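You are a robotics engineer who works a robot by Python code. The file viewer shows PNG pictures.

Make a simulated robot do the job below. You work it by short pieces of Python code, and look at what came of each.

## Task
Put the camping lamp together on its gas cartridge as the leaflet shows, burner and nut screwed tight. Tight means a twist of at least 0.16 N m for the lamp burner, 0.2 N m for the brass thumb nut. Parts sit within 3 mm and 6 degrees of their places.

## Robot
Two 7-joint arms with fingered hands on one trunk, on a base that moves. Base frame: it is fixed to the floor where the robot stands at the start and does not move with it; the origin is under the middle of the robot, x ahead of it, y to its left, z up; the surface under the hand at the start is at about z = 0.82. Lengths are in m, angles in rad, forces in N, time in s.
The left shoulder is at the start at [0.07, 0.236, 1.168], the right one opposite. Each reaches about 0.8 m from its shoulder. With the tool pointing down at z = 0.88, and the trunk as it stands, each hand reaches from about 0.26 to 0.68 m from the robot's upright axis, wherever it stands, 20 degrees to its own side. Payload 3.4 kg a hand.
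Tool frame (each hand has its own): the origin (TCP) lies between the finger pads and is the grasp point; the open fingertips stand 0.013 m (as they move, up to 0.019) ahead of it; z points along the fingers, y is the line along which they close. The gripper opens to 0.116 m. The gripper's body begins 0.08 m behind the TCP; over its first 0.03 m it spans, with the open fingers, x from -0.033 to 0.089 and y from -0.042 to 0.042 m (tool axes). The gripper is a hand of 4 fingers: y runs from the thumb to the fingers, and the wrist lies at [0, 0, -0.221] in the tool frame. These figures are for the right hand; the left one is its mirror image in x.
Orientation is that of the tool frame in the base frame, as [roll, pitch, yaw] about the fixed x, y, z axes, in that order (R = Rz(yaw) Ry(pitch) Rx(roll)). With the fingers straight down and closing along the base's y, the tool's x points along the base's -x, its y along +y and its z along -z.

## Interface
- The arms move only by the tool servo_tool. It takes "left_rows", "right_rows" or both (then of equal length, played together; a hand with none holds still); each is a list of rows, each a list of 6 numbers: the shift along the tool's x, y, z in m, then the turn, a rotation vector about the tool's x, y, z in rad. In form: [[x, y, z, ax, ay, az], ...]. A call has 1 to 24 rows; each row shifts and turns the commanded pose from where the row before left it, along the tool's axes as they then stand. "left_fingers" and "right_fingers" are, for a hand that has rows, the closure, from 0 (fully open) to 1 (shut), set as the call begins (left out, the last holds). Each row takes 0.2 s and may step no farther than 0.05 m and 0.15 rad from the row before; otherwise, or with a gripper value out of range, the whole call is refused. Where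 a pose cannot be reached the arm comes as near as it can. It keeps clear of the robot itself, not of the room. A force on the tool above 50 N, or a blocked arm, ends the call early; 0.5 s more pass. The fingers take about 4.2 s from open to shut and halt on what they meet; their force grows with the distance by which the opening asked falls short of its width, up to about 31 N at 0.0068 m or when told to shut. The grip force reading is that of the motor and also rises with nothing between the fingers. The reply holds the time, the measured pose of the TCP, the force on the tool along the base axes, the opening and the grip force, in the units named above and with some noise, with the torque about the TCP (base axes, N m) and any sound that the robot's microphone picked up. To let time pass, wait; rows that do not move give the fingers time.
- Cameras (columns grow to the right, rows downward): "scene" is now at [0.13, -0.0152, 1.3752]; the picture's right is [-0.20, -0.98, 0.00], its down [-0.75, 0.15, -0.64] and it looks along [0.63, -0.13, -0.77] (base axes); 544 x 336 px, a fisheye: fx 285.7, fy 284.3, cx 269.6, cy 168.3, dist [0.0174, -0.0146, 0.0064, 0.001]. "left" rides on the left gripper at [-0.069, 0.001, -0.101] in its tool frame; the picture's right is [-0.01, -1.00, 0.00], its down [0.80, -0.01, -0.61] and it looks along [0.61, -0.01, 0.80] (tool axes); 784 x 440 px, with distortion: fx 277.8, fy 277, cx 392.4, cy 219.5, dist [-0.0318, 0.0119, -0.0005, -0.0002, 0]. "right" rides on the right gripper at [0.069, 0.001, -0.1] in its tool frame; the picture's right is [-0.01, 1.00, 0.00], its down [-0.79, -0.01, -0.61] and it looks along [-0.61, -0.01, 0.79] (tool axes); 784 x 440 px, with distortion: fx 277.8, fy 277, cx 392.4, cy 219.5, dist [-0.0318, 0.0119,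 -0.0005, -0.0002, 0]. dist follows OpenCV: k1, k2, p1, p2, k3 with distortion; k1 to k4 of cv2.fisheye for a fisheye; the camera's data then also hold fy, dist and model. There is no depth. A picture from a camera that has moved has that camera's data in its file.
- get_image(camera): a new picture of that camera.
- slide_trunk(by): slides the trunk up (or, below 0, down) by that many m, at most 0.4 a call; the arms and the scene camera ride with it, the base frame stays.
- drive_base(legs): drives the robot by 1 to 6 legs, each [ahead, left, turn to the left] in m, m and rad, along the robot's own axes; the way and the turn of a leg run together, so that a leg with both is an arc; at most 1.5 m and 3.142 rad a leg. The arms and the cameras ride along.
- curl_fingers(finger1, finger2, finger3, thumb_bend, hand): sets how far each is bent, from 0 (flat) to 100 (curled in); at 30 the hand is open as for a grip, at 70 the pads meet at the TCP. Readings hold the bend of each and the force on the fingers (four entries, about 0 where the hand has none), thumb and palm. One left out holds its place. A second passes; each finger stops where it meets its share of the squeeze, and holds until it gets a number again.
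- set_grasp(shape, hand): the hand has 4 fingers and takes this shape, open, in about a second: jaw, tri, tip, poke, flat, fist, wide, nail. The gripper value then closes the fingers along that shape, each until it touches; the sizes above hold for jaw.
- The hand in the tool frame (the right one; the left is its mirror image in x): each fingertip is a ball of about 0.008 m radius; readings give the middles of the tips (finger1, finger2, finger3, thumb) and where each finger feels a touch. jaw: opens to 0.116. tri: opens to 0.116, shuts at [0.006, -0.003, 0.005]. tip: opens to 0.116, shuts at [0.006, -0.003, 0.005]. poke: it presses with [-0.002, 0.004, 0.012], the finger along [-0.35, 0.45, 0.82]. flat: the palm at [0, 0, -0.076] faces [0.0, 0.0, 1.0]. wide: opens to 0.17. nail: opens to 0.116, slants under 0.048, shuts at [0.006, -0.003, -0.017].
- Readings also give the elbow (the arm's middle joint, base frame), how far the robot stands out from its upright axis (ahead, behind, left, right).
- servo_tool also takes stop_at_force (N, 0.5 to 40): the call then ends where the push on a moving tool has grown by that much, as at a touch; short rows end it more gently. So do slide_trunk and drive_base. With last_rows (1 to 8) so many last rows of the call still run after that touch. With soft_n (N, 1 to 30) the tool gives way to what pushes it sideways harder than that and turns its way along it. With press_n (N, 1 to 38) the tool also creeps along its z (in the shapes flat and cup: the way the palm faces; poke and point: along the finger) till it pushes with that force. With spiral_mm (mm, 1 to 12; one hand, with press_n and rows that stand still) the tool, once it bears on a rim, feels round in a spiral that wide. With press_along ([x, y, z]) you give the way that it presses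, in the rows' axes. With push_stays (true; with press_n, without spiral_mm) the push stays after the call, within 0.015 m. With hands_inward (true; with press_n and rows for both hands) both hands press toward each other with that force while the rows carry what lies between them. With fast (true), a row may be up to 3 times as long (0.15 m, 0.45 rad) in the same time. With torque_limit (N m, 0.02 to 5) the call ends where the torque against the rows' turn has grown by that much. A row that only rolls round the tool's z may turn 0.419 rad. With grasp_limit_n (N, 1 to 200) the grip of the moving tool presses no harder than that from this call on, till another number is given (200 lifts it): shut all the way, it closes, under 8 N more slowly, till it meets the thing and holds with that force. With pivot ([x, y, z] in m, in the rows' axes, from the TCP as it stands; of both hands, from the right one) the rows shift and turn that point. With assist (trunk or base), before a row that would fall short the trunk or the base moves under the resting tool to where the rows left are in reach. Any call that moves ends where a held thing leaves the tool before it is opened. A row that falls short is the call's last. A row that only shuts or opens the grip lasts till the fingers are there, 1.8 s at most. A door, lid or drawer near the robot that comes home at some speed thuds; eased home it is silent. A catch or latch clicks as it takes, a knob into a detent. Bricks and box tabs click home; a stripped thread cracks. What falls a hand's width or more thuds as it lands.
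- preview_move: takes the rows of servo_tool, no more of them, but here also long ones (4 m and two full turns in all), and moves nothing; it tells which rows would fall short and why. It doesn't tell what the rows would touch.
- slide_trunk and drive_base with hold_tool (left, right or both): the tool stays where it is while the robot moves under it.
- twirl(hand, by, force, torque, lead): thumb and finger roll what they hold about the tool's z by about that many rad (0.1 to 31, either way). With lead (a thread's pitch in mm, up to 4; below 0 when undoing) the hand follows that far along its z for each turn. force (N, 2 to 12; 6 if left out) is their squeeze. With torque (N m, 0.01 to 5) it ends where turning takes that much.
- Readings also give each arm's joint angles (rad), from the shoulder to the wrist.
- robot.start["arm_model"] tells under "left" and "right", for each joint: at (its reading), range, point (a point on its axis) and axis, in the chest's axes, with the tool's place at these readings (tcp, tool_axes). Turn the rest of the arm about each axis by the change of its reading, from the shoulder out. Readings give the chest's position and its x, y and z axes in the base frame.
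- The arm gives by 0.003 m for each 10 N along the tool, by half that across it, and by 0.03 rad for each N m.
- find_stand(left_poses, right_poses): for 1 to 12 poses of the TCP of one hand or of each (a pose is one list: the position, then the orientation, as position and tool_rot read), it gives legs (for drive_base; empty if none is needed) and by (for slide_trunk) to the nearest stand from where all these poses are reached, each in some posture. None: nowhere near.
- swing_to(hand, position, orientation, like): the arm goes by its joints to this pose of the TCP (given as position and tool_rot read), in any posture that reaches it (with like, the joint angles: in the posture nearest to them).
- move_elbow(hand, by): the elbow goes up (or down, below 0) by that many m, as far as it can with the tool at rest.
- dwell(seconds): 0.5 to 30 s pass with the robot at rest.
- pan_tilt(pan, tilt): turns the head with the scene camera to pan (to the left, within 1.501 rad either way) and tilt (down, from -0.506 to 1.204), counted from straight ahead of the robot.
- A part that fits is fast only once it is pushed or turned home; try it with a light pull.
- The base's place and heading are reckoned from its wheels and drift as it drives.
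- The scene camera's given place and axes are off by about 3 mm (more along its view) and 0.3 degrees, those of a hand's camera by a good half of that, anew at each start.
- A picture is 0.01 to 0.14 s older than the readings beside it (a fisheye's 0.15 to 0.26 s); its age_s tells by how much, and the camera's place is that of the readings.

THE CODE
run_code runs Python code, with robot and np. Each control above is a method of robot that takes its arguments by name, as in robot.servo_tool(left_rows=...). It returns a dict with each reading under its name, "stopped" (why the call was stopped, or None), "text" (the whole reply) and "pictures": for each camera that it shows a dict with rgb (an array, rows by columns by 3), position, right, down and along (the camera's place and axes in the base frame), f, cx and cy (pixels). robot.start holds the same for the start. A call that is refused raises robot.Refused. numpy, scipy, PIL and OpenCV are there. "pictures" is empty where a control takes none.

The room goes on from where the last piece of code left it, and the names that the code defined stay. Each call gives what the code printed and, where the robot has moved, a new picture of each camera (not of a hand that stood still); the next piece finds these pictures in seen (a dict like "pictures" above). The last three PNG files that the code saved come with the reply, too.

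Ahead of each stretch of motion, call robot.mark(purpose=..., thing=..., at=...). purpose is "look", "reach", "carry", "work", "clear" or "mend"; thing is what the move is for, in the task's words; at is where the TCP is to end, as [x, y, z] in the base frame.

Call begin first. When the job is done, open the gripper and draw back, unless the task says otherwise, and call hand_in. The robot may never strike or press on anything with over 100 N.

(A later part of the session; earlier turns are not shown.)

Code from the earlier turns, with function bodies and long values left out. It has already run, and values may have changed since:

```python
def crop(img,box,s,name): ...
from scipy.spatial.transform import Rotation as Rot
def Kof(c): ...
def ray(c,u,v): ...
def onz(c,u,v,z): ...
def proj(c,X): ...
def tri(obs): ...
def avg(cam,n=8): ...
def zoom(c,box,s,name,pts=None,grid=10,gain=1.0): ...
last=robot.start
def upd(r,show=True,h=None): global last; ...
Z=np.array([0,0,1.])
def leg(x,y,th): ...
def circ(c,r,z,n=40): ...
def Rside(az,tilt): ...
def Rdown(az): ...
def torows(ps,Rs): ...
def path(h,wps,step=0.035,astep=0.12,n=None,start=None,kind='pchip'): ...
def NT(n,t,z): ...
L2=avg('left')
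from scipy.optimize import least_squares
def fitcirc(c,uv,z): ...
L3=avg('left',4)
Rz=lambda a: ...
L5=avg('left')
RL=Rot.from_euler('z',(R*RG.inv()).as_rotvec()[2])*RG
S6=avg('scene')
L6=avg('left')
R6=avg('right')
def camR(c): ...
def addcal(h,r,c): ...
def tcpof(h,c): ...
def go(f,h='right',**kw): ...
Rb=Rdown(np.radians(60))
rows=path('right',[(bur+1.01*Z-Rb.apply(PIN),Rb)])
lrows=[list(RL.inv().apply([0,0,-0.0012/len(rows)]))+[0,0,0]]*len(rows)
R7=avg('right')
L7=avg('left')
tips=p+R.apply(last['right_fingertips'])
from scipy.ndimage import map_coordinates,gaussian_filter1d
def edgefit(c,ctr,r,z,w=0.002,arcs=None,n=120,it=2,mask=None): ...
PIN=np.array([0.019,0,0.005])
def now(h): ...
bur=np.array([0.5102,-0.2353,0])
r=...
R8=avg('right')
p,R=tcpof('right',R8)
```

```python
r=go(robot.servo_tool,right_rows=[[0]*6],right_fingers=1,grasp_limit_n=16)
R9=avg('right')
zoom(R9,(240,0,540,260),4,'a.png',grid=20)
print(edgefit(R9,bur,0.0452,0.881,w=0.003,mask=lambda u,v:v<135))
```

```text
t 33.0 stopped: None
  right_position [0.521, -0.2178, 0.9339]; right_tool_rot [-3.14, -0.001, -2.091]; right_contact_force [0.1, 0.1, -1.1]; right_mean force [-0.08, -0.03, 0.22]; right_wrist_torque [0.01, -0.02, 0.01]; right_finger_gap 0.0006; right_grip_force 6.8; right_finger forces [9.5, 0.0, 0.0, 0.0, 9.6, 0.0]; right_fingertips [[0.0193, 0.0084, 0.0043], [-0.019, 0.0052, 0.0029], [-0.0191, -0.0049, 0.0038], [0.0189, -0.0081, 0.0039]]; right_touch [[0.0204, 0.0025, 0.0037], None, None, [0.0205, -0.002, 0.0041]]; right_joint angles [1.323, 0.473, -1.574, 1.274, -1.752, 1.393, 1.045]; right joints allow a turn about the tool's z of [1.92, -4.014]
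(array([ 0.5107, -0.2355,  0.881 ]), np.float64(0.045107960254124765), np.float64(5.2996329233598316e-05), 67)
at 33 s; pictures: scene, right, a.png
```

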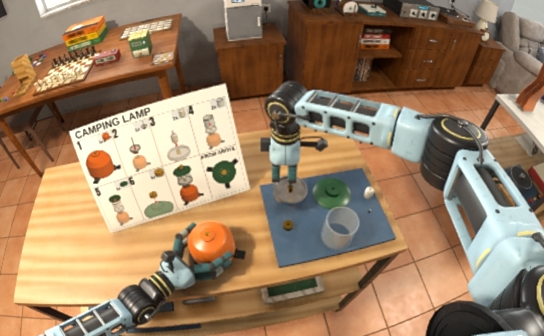

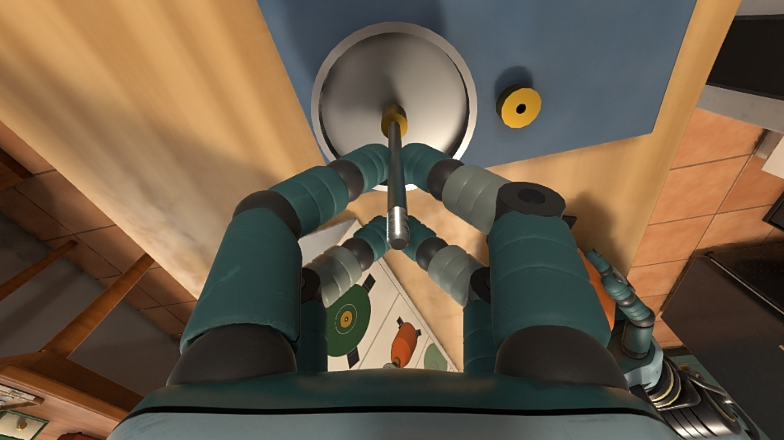

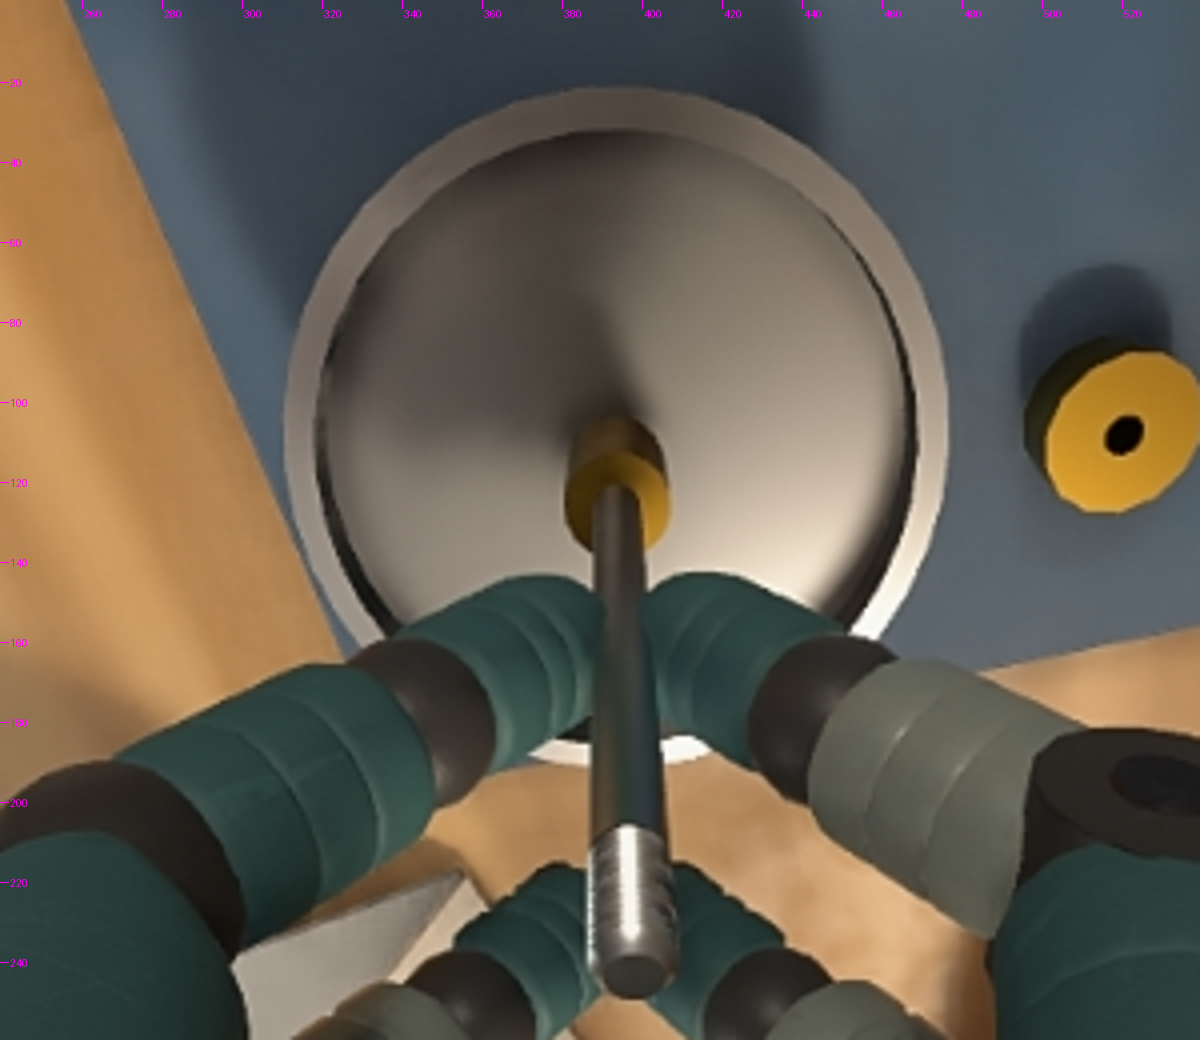

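```python
robot.mark(purpose='carry',thing='lamp burner',at=[0.47,0.012,1.025])
r=go(robot.servo_tool,right_rows=[[0,0,-0.002,0,0,0]]*3)
R10=avg('right')
def intool(c,X): p,R=tcpof('right',c);return R.inv().apply(X-p)
for c in (R8,R9,R10):
    p,R=tcpof('right',c);e=edgefit(c,bur,0.0452,p[2]-0.0534,w=0.003,mask=lambda u,v:v<135);print(p,e,intool(c,e[0]))
zoom(R10,(240,0,540,260),4,'a.png',grid=20)
L10=avg('left');zoom(L10,(370,0,620,130),6,'b.png',grid=20)
```

```text
t 34.2 stopped: None
  right_position [0.5214, -0.2187, 0.9395]; right_tool_rot [-3.14, -0.001, -2.091]; right_contact_force [0.2, 0.4, -1.6]; right_wrist_torque [0.02, -0.01, 0.0]; right_finger_gap 0.0001; right_grip_force 8.0; right_finger forces [6.7, 0.0, 0.1, 0.0, 6.8, 0.0]; right_fingertips [[0.0189, 0.0091, 0.0046], [-0.0183, 0.0062, 0.0043], [-0.0193, -0.0061, 0.0037], [0.0189, -0.0081, 0.0039]]; right_touch [[0.0196, 0.0029, 0.0049], None, None, [0.0207, -0.0027, 0.0036]]; right_joint angles [1.332, 0.476, -1.571, 1.279, -1.747, 1.403, 1.044]; right joints allow a turn about the tool's z of [1.92, -4.014]
[ 0.5198 -0.218   0.9345] (array([ 0.5092, -0.2346,  0.8811]), np.float64(0.04502173389677048), np.float64(3.6413594343837064e-05), 67) [0.0197 0.001  0.0534]
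[ 0.5213 -0.2182  0.9338] (array([ 0.5108, -0.2353,  0.8804]), np.float64(0.04529036328713505), np.float64(4.079101393886925e-05), 67) [0.02   0.0008 0.0534]
[ 0.5211 -0.2195  0.9392] (array([ 0.5105, -0.2364,  0.8858]), np.float64(0.045047930618131116), np.float64(5.635259262324471e-05), 66) [0.0199 0.001  0.0534]
at 34 s; pictures: scene, right, a.png, b.png
```

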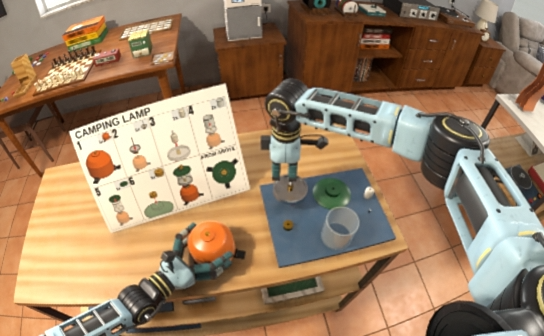

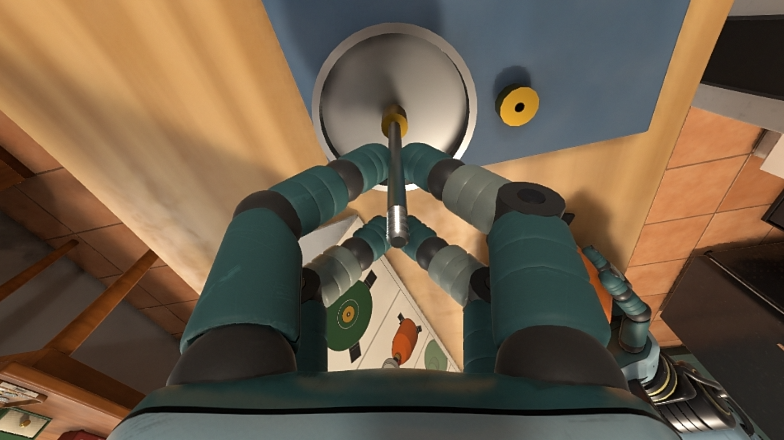

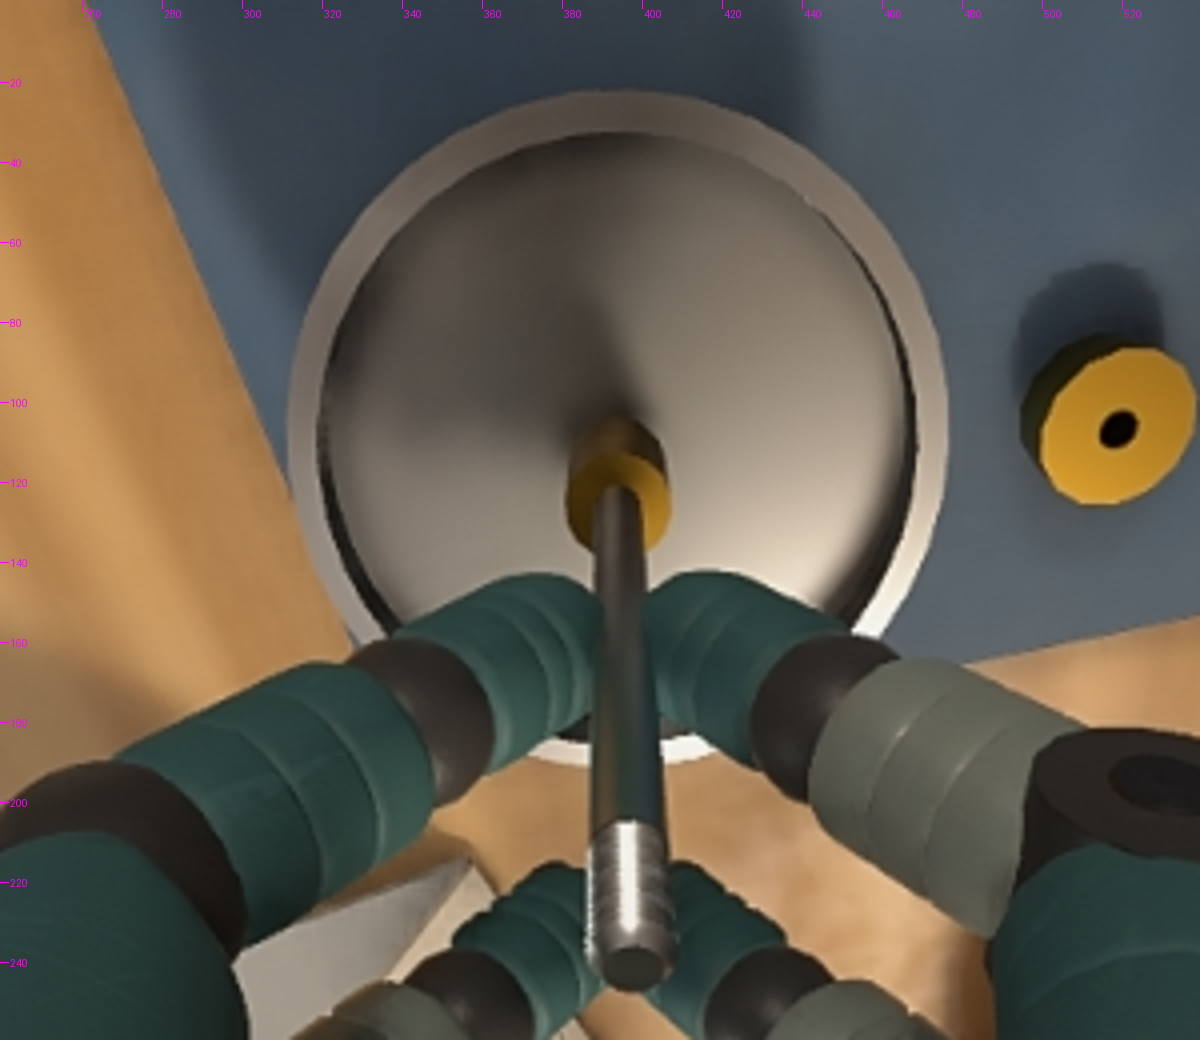

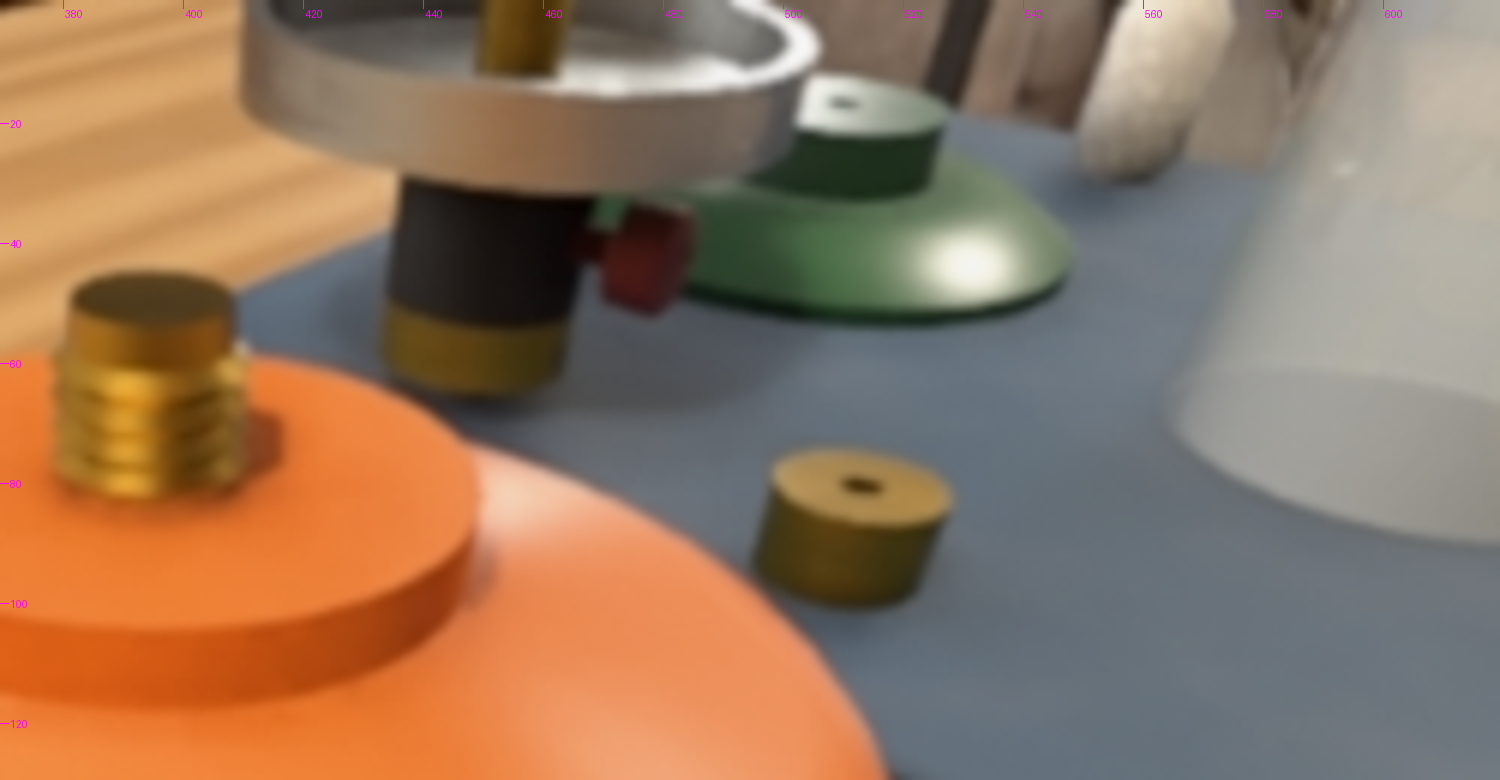

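```python
for z in (0.911,0.913,0.915,0.917):
    a=fitcirc(L2,[(369.3,81),(394.5,91.3),(420,81),(380,71.8),(409,71.8),(379,89),(410,89)],z)
    b=fitcirc(L3,[(340,80),(450,80),(395,104),(395,56)],z)
    print(edgefit(L2,a[0],a[1],z,w=0.003),edgefit(L3,b[0],b[1],z,w=0.003,it=3))
for z in (0.912,0.914,0.916):
    for c in (L6,L7,L10):
        b=fitcirc(c,[(341,82),(449.7,82),(396,104.7),(420,59.7)],z);print(edgefit(c,b[0],b[1],z))
b=tri([(L6,512,80),(R7,478,96.3)])[0];off=np.array([287.8,223.8])-proj(S6,b)[0];print(off)
print('valve by scene',tri([(S6,206.8-off[0],233-off[1]),(L6,394.3,49.5)]))
```

```text
(array([0.9209, 0.37  , 0.911 ]), np.float64(0.017537724824658818), np.float64(0.000181435613164296), 88) (array([0.9244, 0.3682, 0.911 ]), np.float64(0.017957267947095772), np.float64(0.00012508464450396856), 105)
(array([0.9164, 0.3717, 0.913 ]), np.float64(0.017105910881420692), np.float64(0.00016579711116532052), 91) (array([0.9197, 0.37  , 0.913 ]), np.float64(0.01698390654251156), np.float64(0.0001164913911883645), 107)
(array([0.9119, 0.3734, 0.915 ]), np.float64(0.01666968978863607), np.float64(0.0001597288759167207), 88) (array([0.915 , 0.3718, 0.915 ]), np.float64(0.01601291728570461), np.float64(0.00010834742685823448), 105)
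(array([0.9074, 0.3751, 0.917 ]), np.float64(0.01623544746826354), np.float64(0.00015172531851583362), 93) (array([0.9104, 0.3736, 0.917 ]), np.float64(0.015039976951564666), np.float64(9.390255298726176e-05), 102)
(array([0.4709, 0.0058, 0.912 ]), np.float64(0.01706974787466529), np.float64(8.539475917457469e-05), 100)
(array([0.4712, 0.0063, 0.912 ]), np.float64(0.017055223435573096), np.float64(8.015810956754285e-05), 101)
(array([0.4706, 0.0083, 0.912 ]), np.float64(0.01674334573199394), np.float64(8.972551712734152e-05), 109)
(array([0.469 , 0.0103, 0.914 ]), np.float64(0.01613224410294731), np.float64(8.06383038232817e-05), 98)
(array([0.4693, 0.0107, 0.914 ]), np.float64(0.01611725318864897), np.float64(8.293904959905986e-05), 102)
(array([0.4687, 0.0128, 0.914 ]), np.float64(0.015797268521487415), np.float64(7.718195001214442e-05), 106)
(array([0.467 , 0.0147, 0.916 ]), np.float64(0.01519405071146832), np.float64(7.63633758740969e-05), 98)
(array([0.4673, 0.0152, 0.916 ]), np.float64(0.015183302092947484), np.float64(7.645011235223476e-05), 100)
(array([0.4667, 0.0173, 0.916 ]), np.float64(0.014850147076894925), np.float64(7.65356883169711e-05), 104)
[-1.1608 -1.6816]
valve by scene (array([0.4698, 0.0062, 0.9197]), [np.float64(0.0009531222261477392), np.float64(0.0009531222261477622)])
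at 34 s; pictures: none, as the robot has not moved
```

```python
ax=np.array([0.4708,0.0065,0]);BOT=np.array([0.0199,0.0003,0.1055])
def ppath(h,off,wps,**kw):
    # path of a point that rides with the tool
    p,R=now(h);rows=path(h,wps,start=(p+R.apply(off),R),**kw);out=[]
    for w in rows:
        dR=Rot.from_rotvec(w[3:]);out.append([float(x) for x in np.r_[np.array(w[:3])+off-dR.apply(off),w[3:]]])
    return out
Rd=lambda a:Rdown(np.radians(a))
rows=ppath('right',BOT,[([0.507,-0.215,0.90],Rd(85)),([0.485,-0.08,0.95],Rd(135)),(ax+0.945*Z,Rd(170)),(ax+0.928*Z,Rd(170))],step=0.02,astep=0.11)
print(len(rows));print(path.pts);t=robot.preview_move(right_rows=rows)['text'];print(t)
assert t.startswith('every')
r=go(robot.servo_tool,right_rows=rows)
R11=avg('right');L11=avg('left');S11=avg('scene')
zoom(L11,(300,0,500,130),7,'a.png')
zoom(S11,(160,170,260,280),10,'b.png')
```

```text
21
[[ 0.5112 -0.2368  0.8337]
 [ 0.511  -0.236   0.8413]
 [ 0.5104 -0.2333  0.8564]
 [ 0.5095 -0.2283  0.8739]
 [ 0.5083 -0.222   0.8889]
 [ 0.507  -0.2149  0.9002]
 [ 0.5053 -0.2054  0.9092]
 [ 0.5031 -0.1924  0.9179]
 [ 0.5006 -0.1768  0.926 ]
 [ 0.4977 -0.1593  0.9333]
 [ 0.4948 -0.1407  0.9396]
 [ 0.4917 -0.1218  0.9446]
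 [ 0.4888 -0.1034  0.9481]
 [ 0.486  -0.0863  0.9498]
 [ 0.4834 -0.0701  0.95  ]
 [ 0.4803 -0.0514  0.9498]
 [ 0.4771 -0.032   0.9493]
 [ 0.4742 -0.0143  0.9485]
 [ 0.472  -0.0008  0.9473]
 [ 0.4709  0.0061  0.9456]
 [ 0.4708  0.0065  0.9375]
 [ 0.4708  0.0065  0.928 ]]
every row is in reach
right fingertips at the last pose, as now bent (base frame): [[0.469, -0.002, 1.028], [0.432, 0.008, 1.029], [0.434, 0.02, 1.029], [0.472, 0.015, 1.03]]
t 39.1 stopped: None
  right_position [0.4519, 0.0108, 1.0329]; right_tool_rot [-3.14, -0.001, -0.179]; right_contact_force [-0.4, 0.2, -1.9]; right_wrist_torque [0.04, 0.02, 0.01]; right_finger_gap 0.0005; right_grip_force 15.9; right_finger forces [13.9, 0.1, 0.0, 0.0, 13.7, 0.0]; right_fingertips [[0.0189, 0.0082, 0.004], [-0.019, 0.005, 0.0041], [-0.0188, -0.0049, 0.0033], [0.018, -0.0077, 0.0047]]; right_touch [[0.0202, 0.0029, 0.0036], None, None, [0.0201, -0.0023, 0.0043]]; right_joint angles [1.492, 0.105, -1.555, 1.55, -1.653, 1.574, -0.241]; right joints allow a turn about the tool's z of [3.316, -2.618]
at 39 s; pictures: scene, right, a.png, b.png
```

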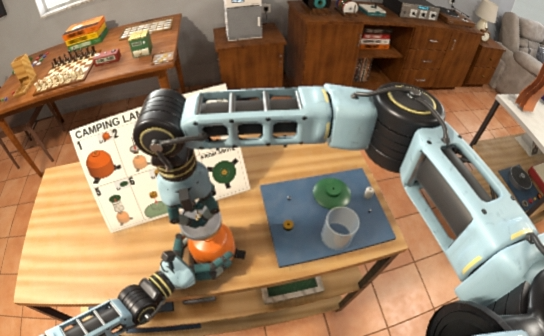

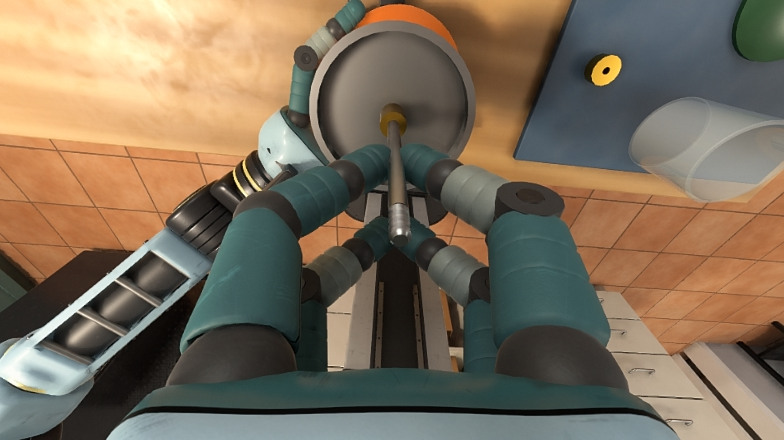

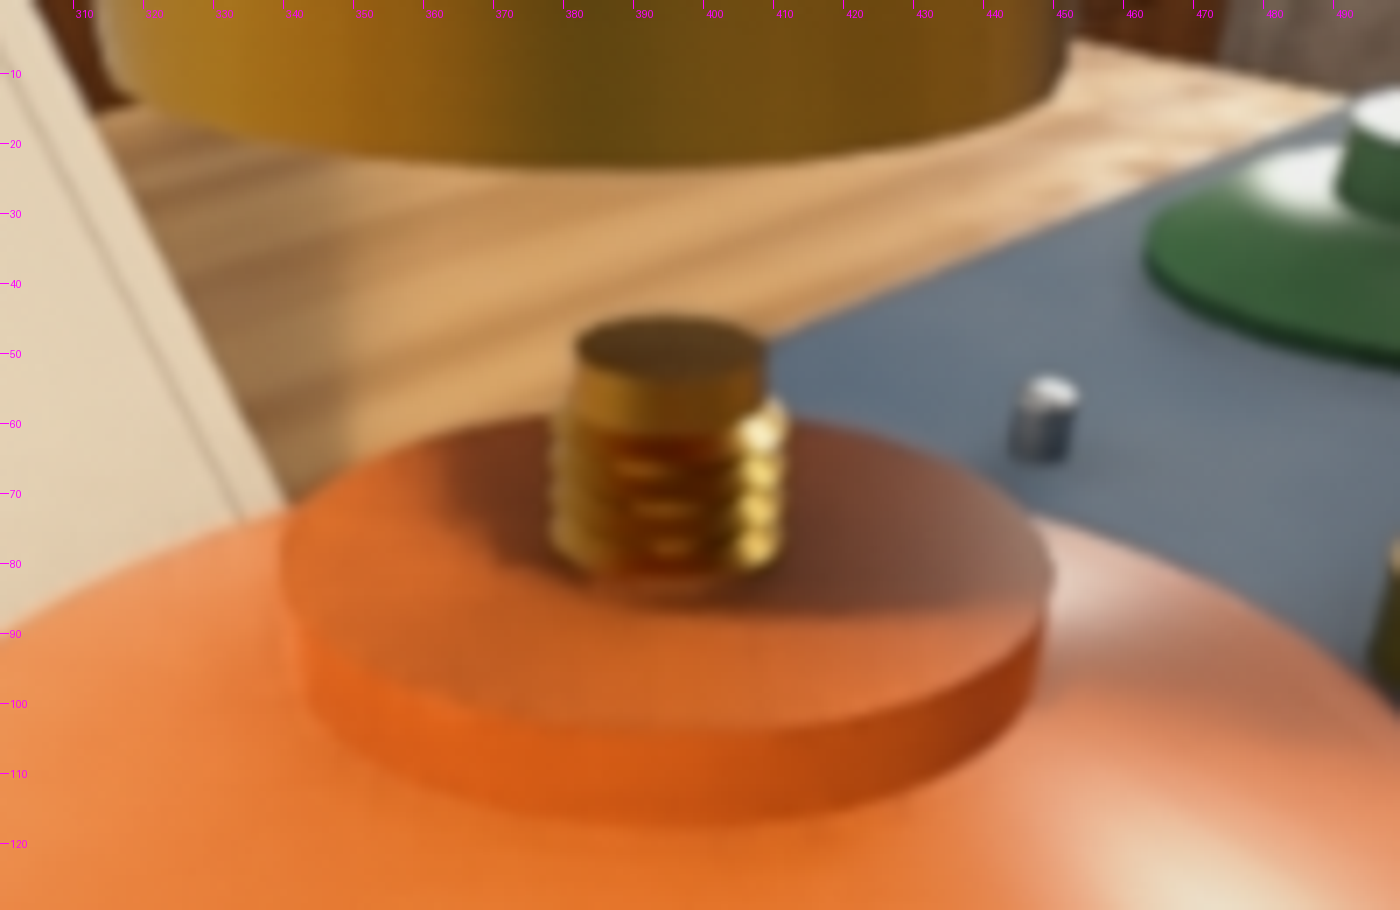

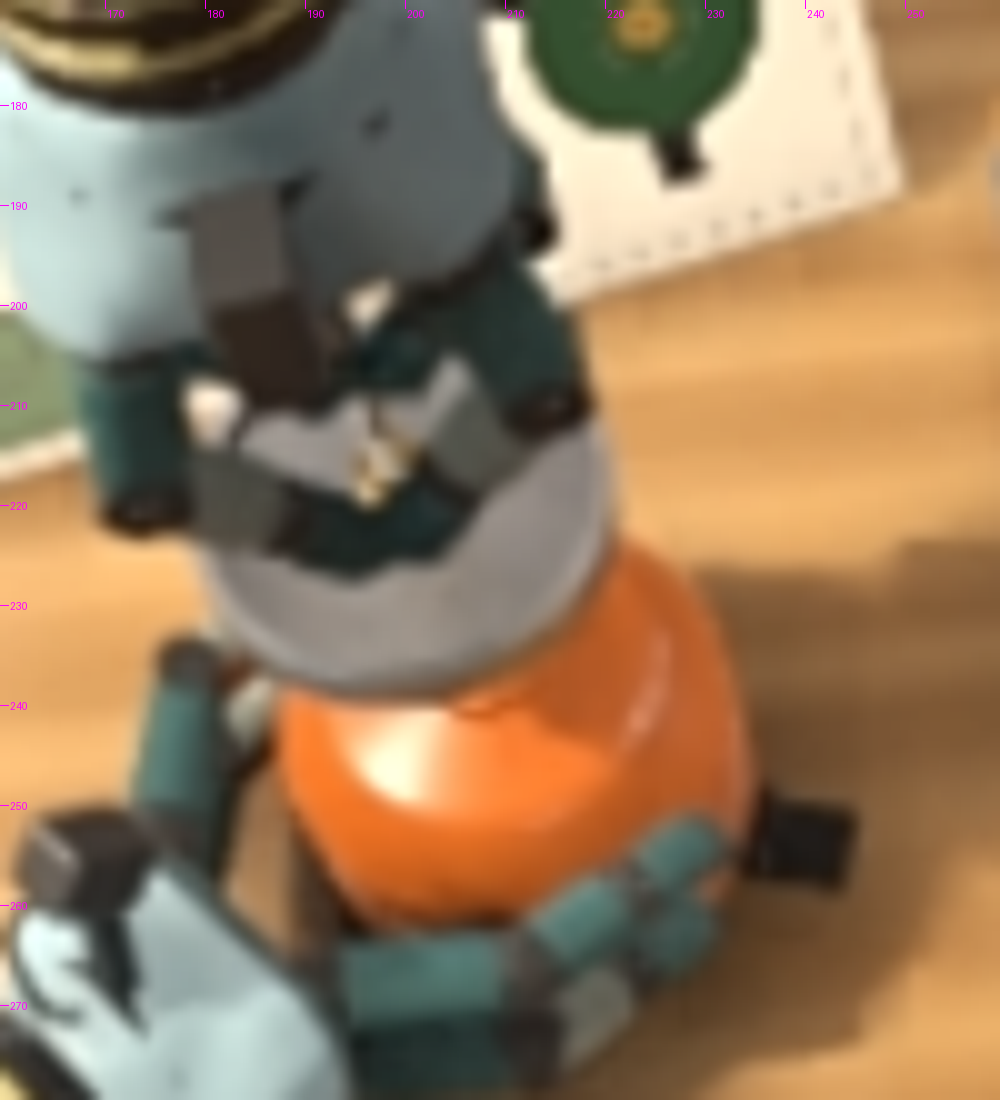

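```python
def hr(c,u,v,X):
    o,d=ray(c,u,v);e=d[:2]/np.linalg.norm(d[:2]);w=X[:2]-o[:2];return e[0]*w[1]-e[1]*w[0]
print('base radius',hr(L6,432.4,58,bur),hr(L6,463.2,59,bur),hr(L10,433,54,bur),hr(L10,464.7,54,bur))
b=fitcirc(L11,[(339.5,80),(450.3,82),(396,104),(420,59.7)],0.912);col=edgefit(L11,b[0],b[1],0.912);print(col)
for z in (0.926,0.927,0.928,0.929,0.93):
    b=fitcirc(L11,[(313.5,7),(318,14),(340,20.5),(385,23.7),(430,19.7),(447,13),(452,6)],z);print(b)
p,R=tcpof('right',R11)
e=edgefit(R11,ax,0.0452,p[2]-0.0534,w=0.004,it=3,mask=lambda u,v:v<135);print(p,e,intool(R11,e[0]))
zoom(R11,(240,0,540,260),5,'a.png',proj(R11,np.vstack([circ(e[0],e[1],e[0][2]),circ(ax,0.053,0.88,120)])),grid=20)
print('nut',onz(R11,606.5,70,0.843),onz(R8,521.2,108.5,0.843),onz(R7,478,96.3,0.843),onz(R6,449.6,11.1,0.843))
```

```text
base radius -0.019246021636050603 0.013580867201236864 -0.020130107635358663 0.013156222901555228
(array([0.4704, 0.0087, 0.912 ]), np.float64(0.016523221395926116), np.float64(0.00013045605178585787), 97)
(array([ 0.4826, -0.0087,  0.926 ]), np.float64(0.021503494142169052), np.float64(0.000229566692720339))
(array([ 0.4804, -0.0042,  0.927 ]), np.float64(0.020489178380748353), np.float64(0.00021873807513919256))
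(array([0.4782, 0.0004, 0.928 ]), np.float64(0.019474862619317145), np.float64(0.0002079094575580524))
(array([0.476 , 0.0049, 0.929 ]), np.float64(0.018460546857888917), np.float64(0.0001970808399769068))
(array([0.4738, 0.0095, 0.93  ]), np.float64(0.017446231096475064), np.float64(0.00018625222239575072))
[0.4519 0.0104 1.0331] (array([0.4722, 0.0068, 0.9797]), np.float64(0.045339630640004916), np.float64(9.017477376394023e-05), 67) [0.0205 0.     0.0535]
nut [ 0.4396 -0.1931  0.843 ] [ 0.4369 -0.1883  0.843 ] [ 0.4378 -0.1893  0.843 ] [ 0.4398 -0.1886  0.843 ]
at 39 s; pictures: a.png
```

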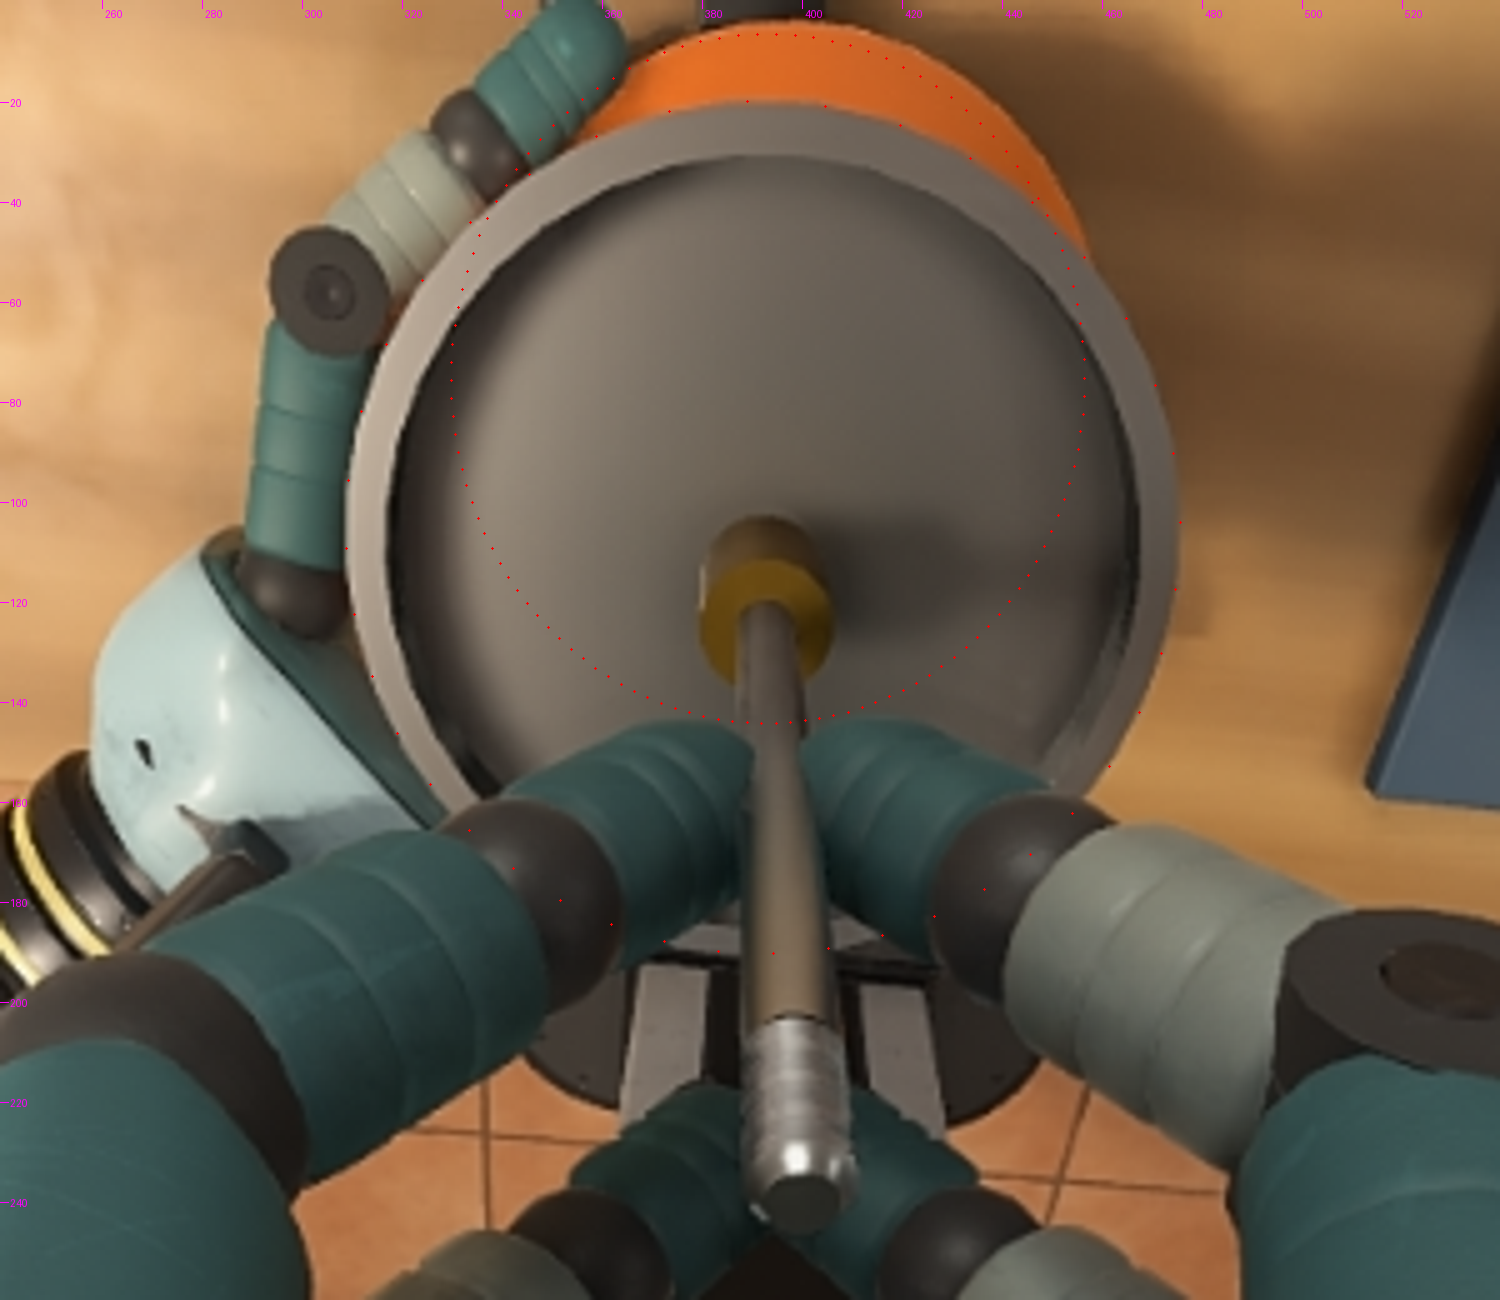

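```python
ca=edgefit(R11,ax+[0,-0.003,0],0.054,0.88,w=0.003,mask=lambda u,v:(v<24 and u>365) or (v<42 and u>440));print(ca)
ty=R.apply([0,1,0]);dy=(e[0]-0.001*ty-ca[0])@ty;print('burner-cart along tool y',dy)
bb=fitcirc(L11,[(313.5,7),(318,14),(340,20.5),(385,23.7),(430,19.7),(447,13),(452,6)],0.9305)
v=col[0]-L11['position'];v[2]=0;v/=np.linalg.norm(v);lat=np.cross(Z,v);dl=(bb[0]-col[0])@lat;print('lat',lat,dl)
d=np.linalg.solve(np.array([ty[:2],lat[:2]]),[dy,dl]);print(d)
```

```text
(array([0.4713, 0.0032, 0.88  ]), np.float64(0.05344757478808055), np.float64(6.74919735699428e-05), 24)
burner-cart along tool y -0.004921082992621902
lat [ 0.9171  0.3986 -0.    ] 0.003335684321939989
[0.0016 0.0047]
at 39 s; pictures: none, as the robot has not moved
```

```python
def shift(h,d,n=3):
    p,R=now(h);return [[float(x) for x in R.inv().apply(np.array(d)/n)]+[0,0,0]]*n
r=go(robot.servo_tool,right_rows=shift('right',[-0.0016,-0.0049,-0.007]))
R12=avg('right');L12=avg('left')
zoom(L12,(300,0,500,130),7,'a.png')
p,R=tcpof('right',R12)
e=edgefit(R12,ax+[0,-0.004,0],0.0452,p[2]-0.0534,w=0.004,it=3,mask=lambda u,v:v<135);print(p,e,intool(R12,e[0]))
print(edgefit(R12,ax+[0,-0.003,0],0.054,0.88,w=0.003,mask=lambda u,v:(v<22 and u>365) or (v<30 and u>440)))
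```

```text
t 40.3 stopped: None
  right_position [0.4511, 0.0066, 1.0276]; right_tool_rot [-3.14, -0.004, -0.181]; right_contact_force [0.5, -0.9, -1.1]; right_wrist_torque [0.02, 0.05, -0.03]; right_finger_gap 0.0005; right_grip_force 16.1; right_finger forces [14.1, 0.0, 0.1, 0.1, 13.5, 0.0]; right_fingertips [[0.0189, 0.0082, 0.004], [-0.019, 0.005, 0.0041], [-0.0188, -0.0049, 0.0033], [0.018, -0.0077, 0.0047]]; right_touch [[0.0202, 0.0038, 0.0048], None, None, [0.0202, -0.0022, 0.0037]]; right_joint angles [1.484, 0.12, -1.564, 1.564, -1.662, 1.564, -0.243]; right joints allow a turn about the tool's z of [3.316, -2.618]
[0.4502 0.0052 1.0271] (array([0.4706, 0.0013, 0.9737]), np.float64(0.045322139029811394), np.float64(8.503820045444033e-05), 64) [0.0206 0.0002 0.0535]
(array([0.4713, 0.0018, 0.88  ]), np.float64(0.05268880922804027), np.float64(6.808640633488433e-05), 15)
at 40 s; pictures: scene, right, a.png
```

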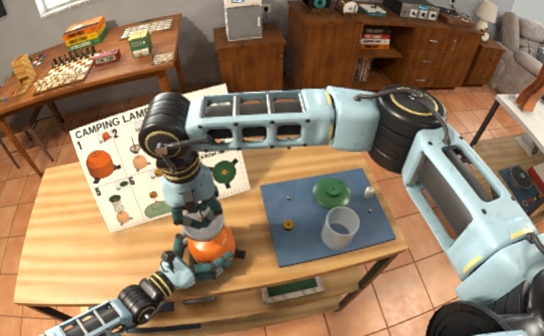

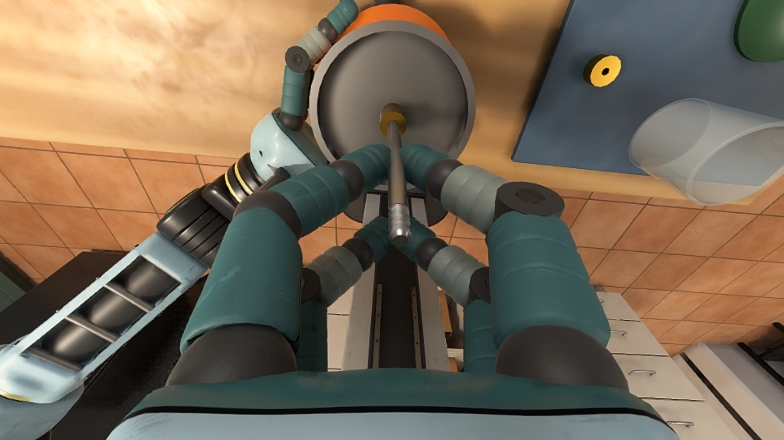

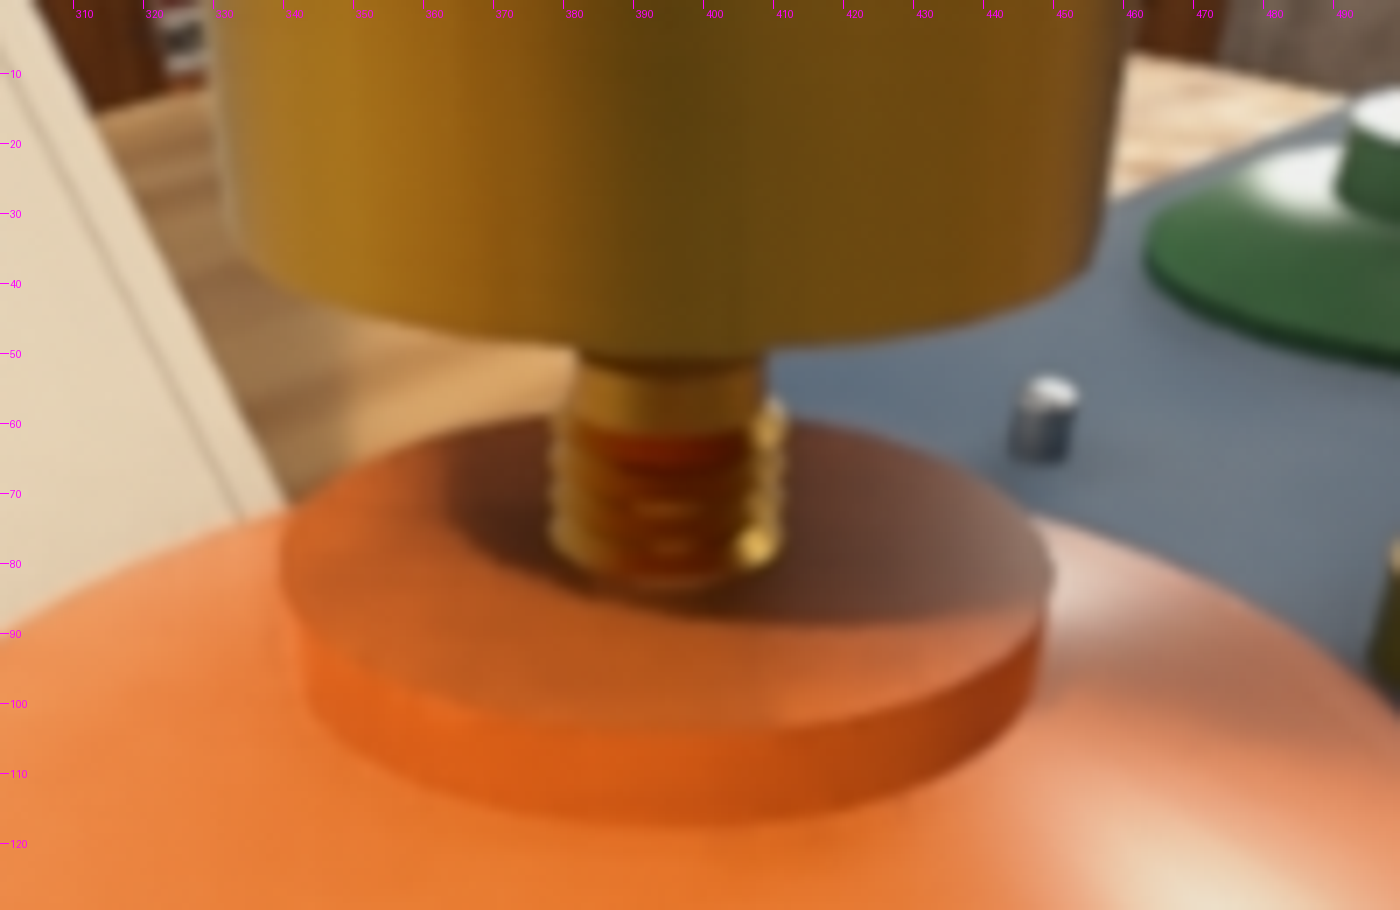

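```python
print([fitcirc(L12,[(331.3,31),(337,39.5),(360,46.7),(394,49.7),(430,46.7),(451,40),(457,32)],z) for z in (0.923,0.924,0.925)])
r=go(robot.servo_tool,right_rows=shift('right',[0,0,-0.010],10),stop_at_force=2.5)
R13=avg('right');L13=avg('left')
zoom(L13,(300,0,500,130),7,'a.png')
p,R=tcpof('right',R13)
e=edgefit(R13,ax+[0,-0.004,0],0.0452,p[2]-0.0534,w=0.004,it=3,mask=lambda u,v:v<135);print(p,e,intool(R13,e[0]))
```

```text
[(array([0.4739, 0.0019, 0.923 ]), np.float64(0.01811440011718163), np.float64(0.0001772910916758494)), (array([0.4723, 0.0055, 0.924 ]), np.float64(0.017365871186711186), np.float64(0.00016996501350743197)), (array([0.4708, 0.009 , 0.925 ]), np.float64(0.01661734225624413), np.float64(0.00016263893533901647))]
t 43.0 stopped: stopped in row 10 (right hand): the force on the tool changed by as much as was asked; the commanded pose now lies on the row's line, as far along as the tool got
  right_position [0.4506, 0.0086, 1.0171]; right_tool_rot [-3.141, -0.002, -0.178]; right_contact_force [-1.1, 1.7, -1.5]; right_wrist_torque [-0.03, 0.0, -0.03]; right_finger_gap 0.0002; right_grip_force 16.1; right_finger forces [14.2, 0.1, 0.0, 0.1, 15.0, 0.0]; right_fingertips [[0.019, 0.0069, 0.0048], [-0.019, 0.005, 0.0041], [-0.0188, -0.0049, 0.0033], [0.0183, -0.0082, 0.0052]]; right_touch [[0.0198, 0.0026, 0.004], None, None, [0.0196, -0.0025, 0.0051]]; right_joint angles [1.47, 0.12, -1.578, 1.564, -1.676, 1.548, -0.241]; right joints allow a turn about the tool's z of [3.316, -2.618]
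[0.4498 0.0071 1.0186] (array([0.4706, 0.003 , 0.9652]), np.float64(0.04532907133116404), np.float64(4.152970352428245e-05), 64) [0.021  0.0005 0.0535]
at 43 s; pictures: scene, right, a.png
```

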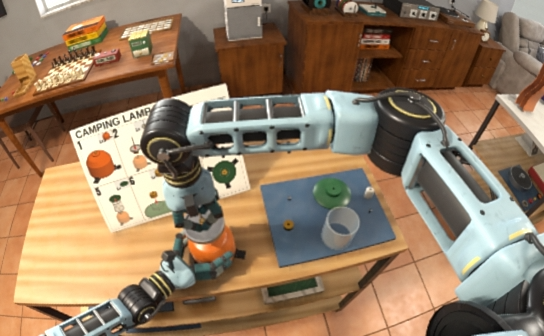

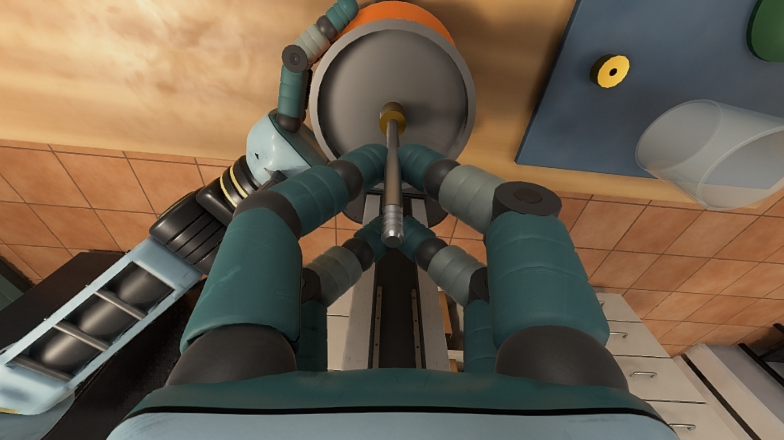

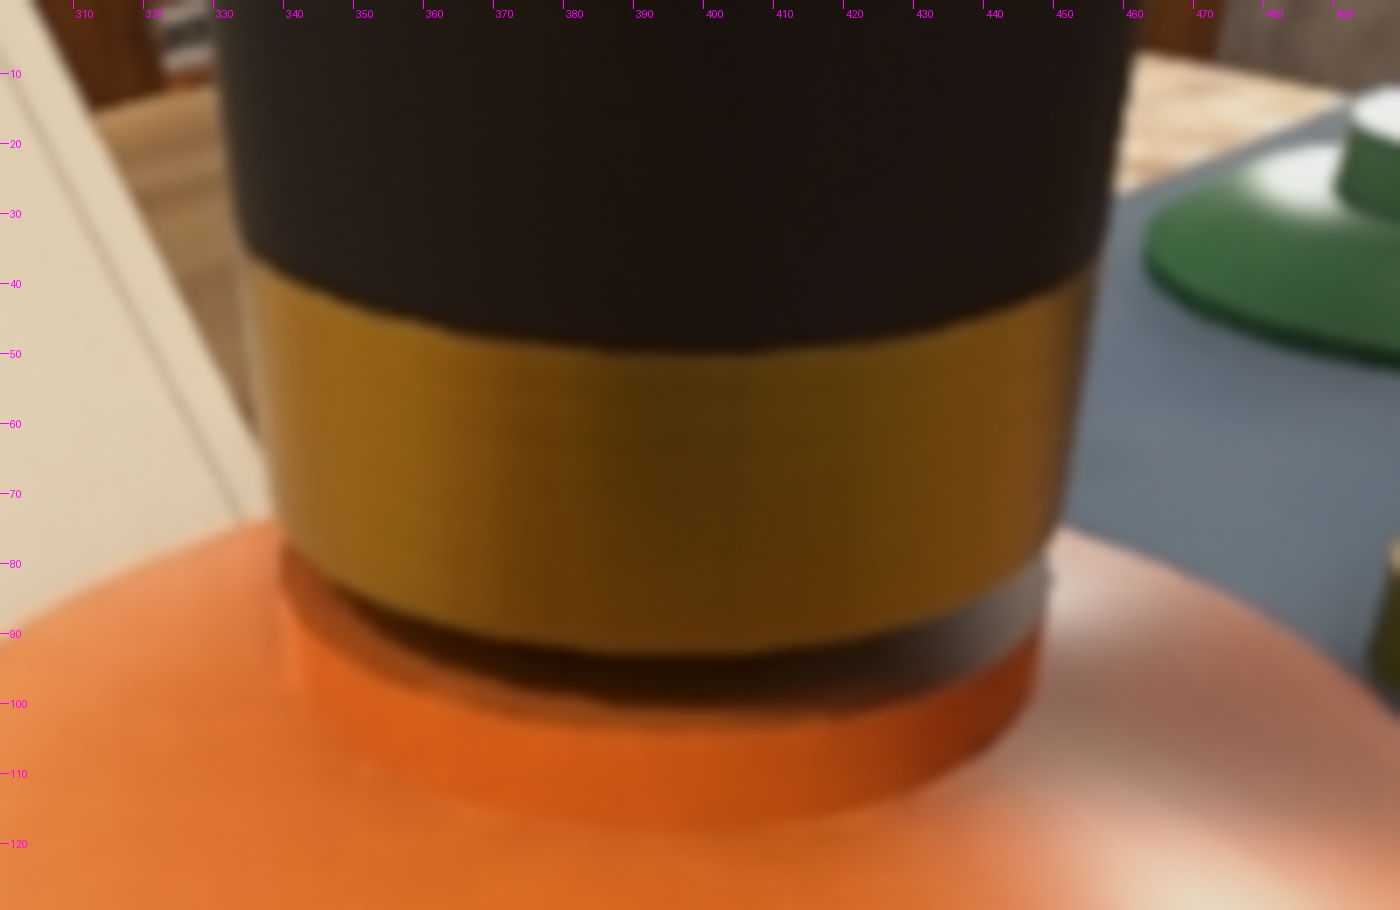

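```python
robot.mark(purpose='work',thing='lamp burner',at=[0.49,0.003,1.017])
PIV=[0.0203,0,0.005]
def spin(a,pitch=0.0015,per=0.31,piv=None,**kw):
    for per_ in (per,0.148):
        n=int(np.ceil(abs(a)/per_))
        try: return go(robot.servo_tool,right_rows=[[0,0,pitch*a/n/2/np.pi,0,0,a/n]]*n,pivot=list(piv or PIV),**kw)
        except robot.Refused as ex: print('refused',ex)
def gapv(c):
    pr=c['rgb'][70:125,380:410].astype(float).mean(1);return pr[:,0].round().astype(int)
r=spin(3.1,stop_at_force=8)
R14=avg('right');L14=avg('left')
zoom(L14,(300,0,500,130),7,'a.png');print(gapv(L13));print(gapv(L14))
```

```text
refused row 1 steps farther than a row can; nothing moved
t 46.6 stopped: stopped in row 16 (right hand): the force on the tool changed by as much as was asked; the commanded pose now lies on the row's line, as far along as the tool got
  right_position [0.4827, 0.0223, 1.0206]; right_tool_rot [3.14, 0.001, -2.164]; right_contact_force [1.2, 2.4, 0.9]; right_wrist_torque [0.01, 0.01, -0.03]; right_finger_gap 0.0002; right_grip_force 16.0; right_finger forces [0.0, 0.1, 0.1, 0.0, 0.1, 0.0]; right_fingertips [[0.0192, 0.0051, 0.0035], [-0.019, 0.005, 0.0041], [-0.0188, -0.0049, 0.0033], [0.0176, -0.0048, 0.0032]]; right_joint angles [1.431, 0.007, -1.52, 1.353, -1.717, 1.583, 1.641]; right joints allow a turn about the tool's z of [1.396, -4.538]
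[ 85  86  86  87  88  88  88  88  89  89  90  91  91  92  92  92  92  93
  94  95  95  94  84  59  39  35  38  41  49  62  84 113 137 153 172 190
 196 197 197 196 196 196 196 196 196 196 195 195 196 199 201 203 205 207
 209]
[ 91  92  92  92  93  93  93  93  94  94  95  95  95  95  95  95  96  96
  97  94  83  60  41  37  39  43  49  62  84 112 135 151 169 188 198 202
 203 202 202 201 201 201 201 201 201 202 205 208 207 207 208 209 211 213
 214]
at 47 s; pictures: scene, right, left, a.png
```

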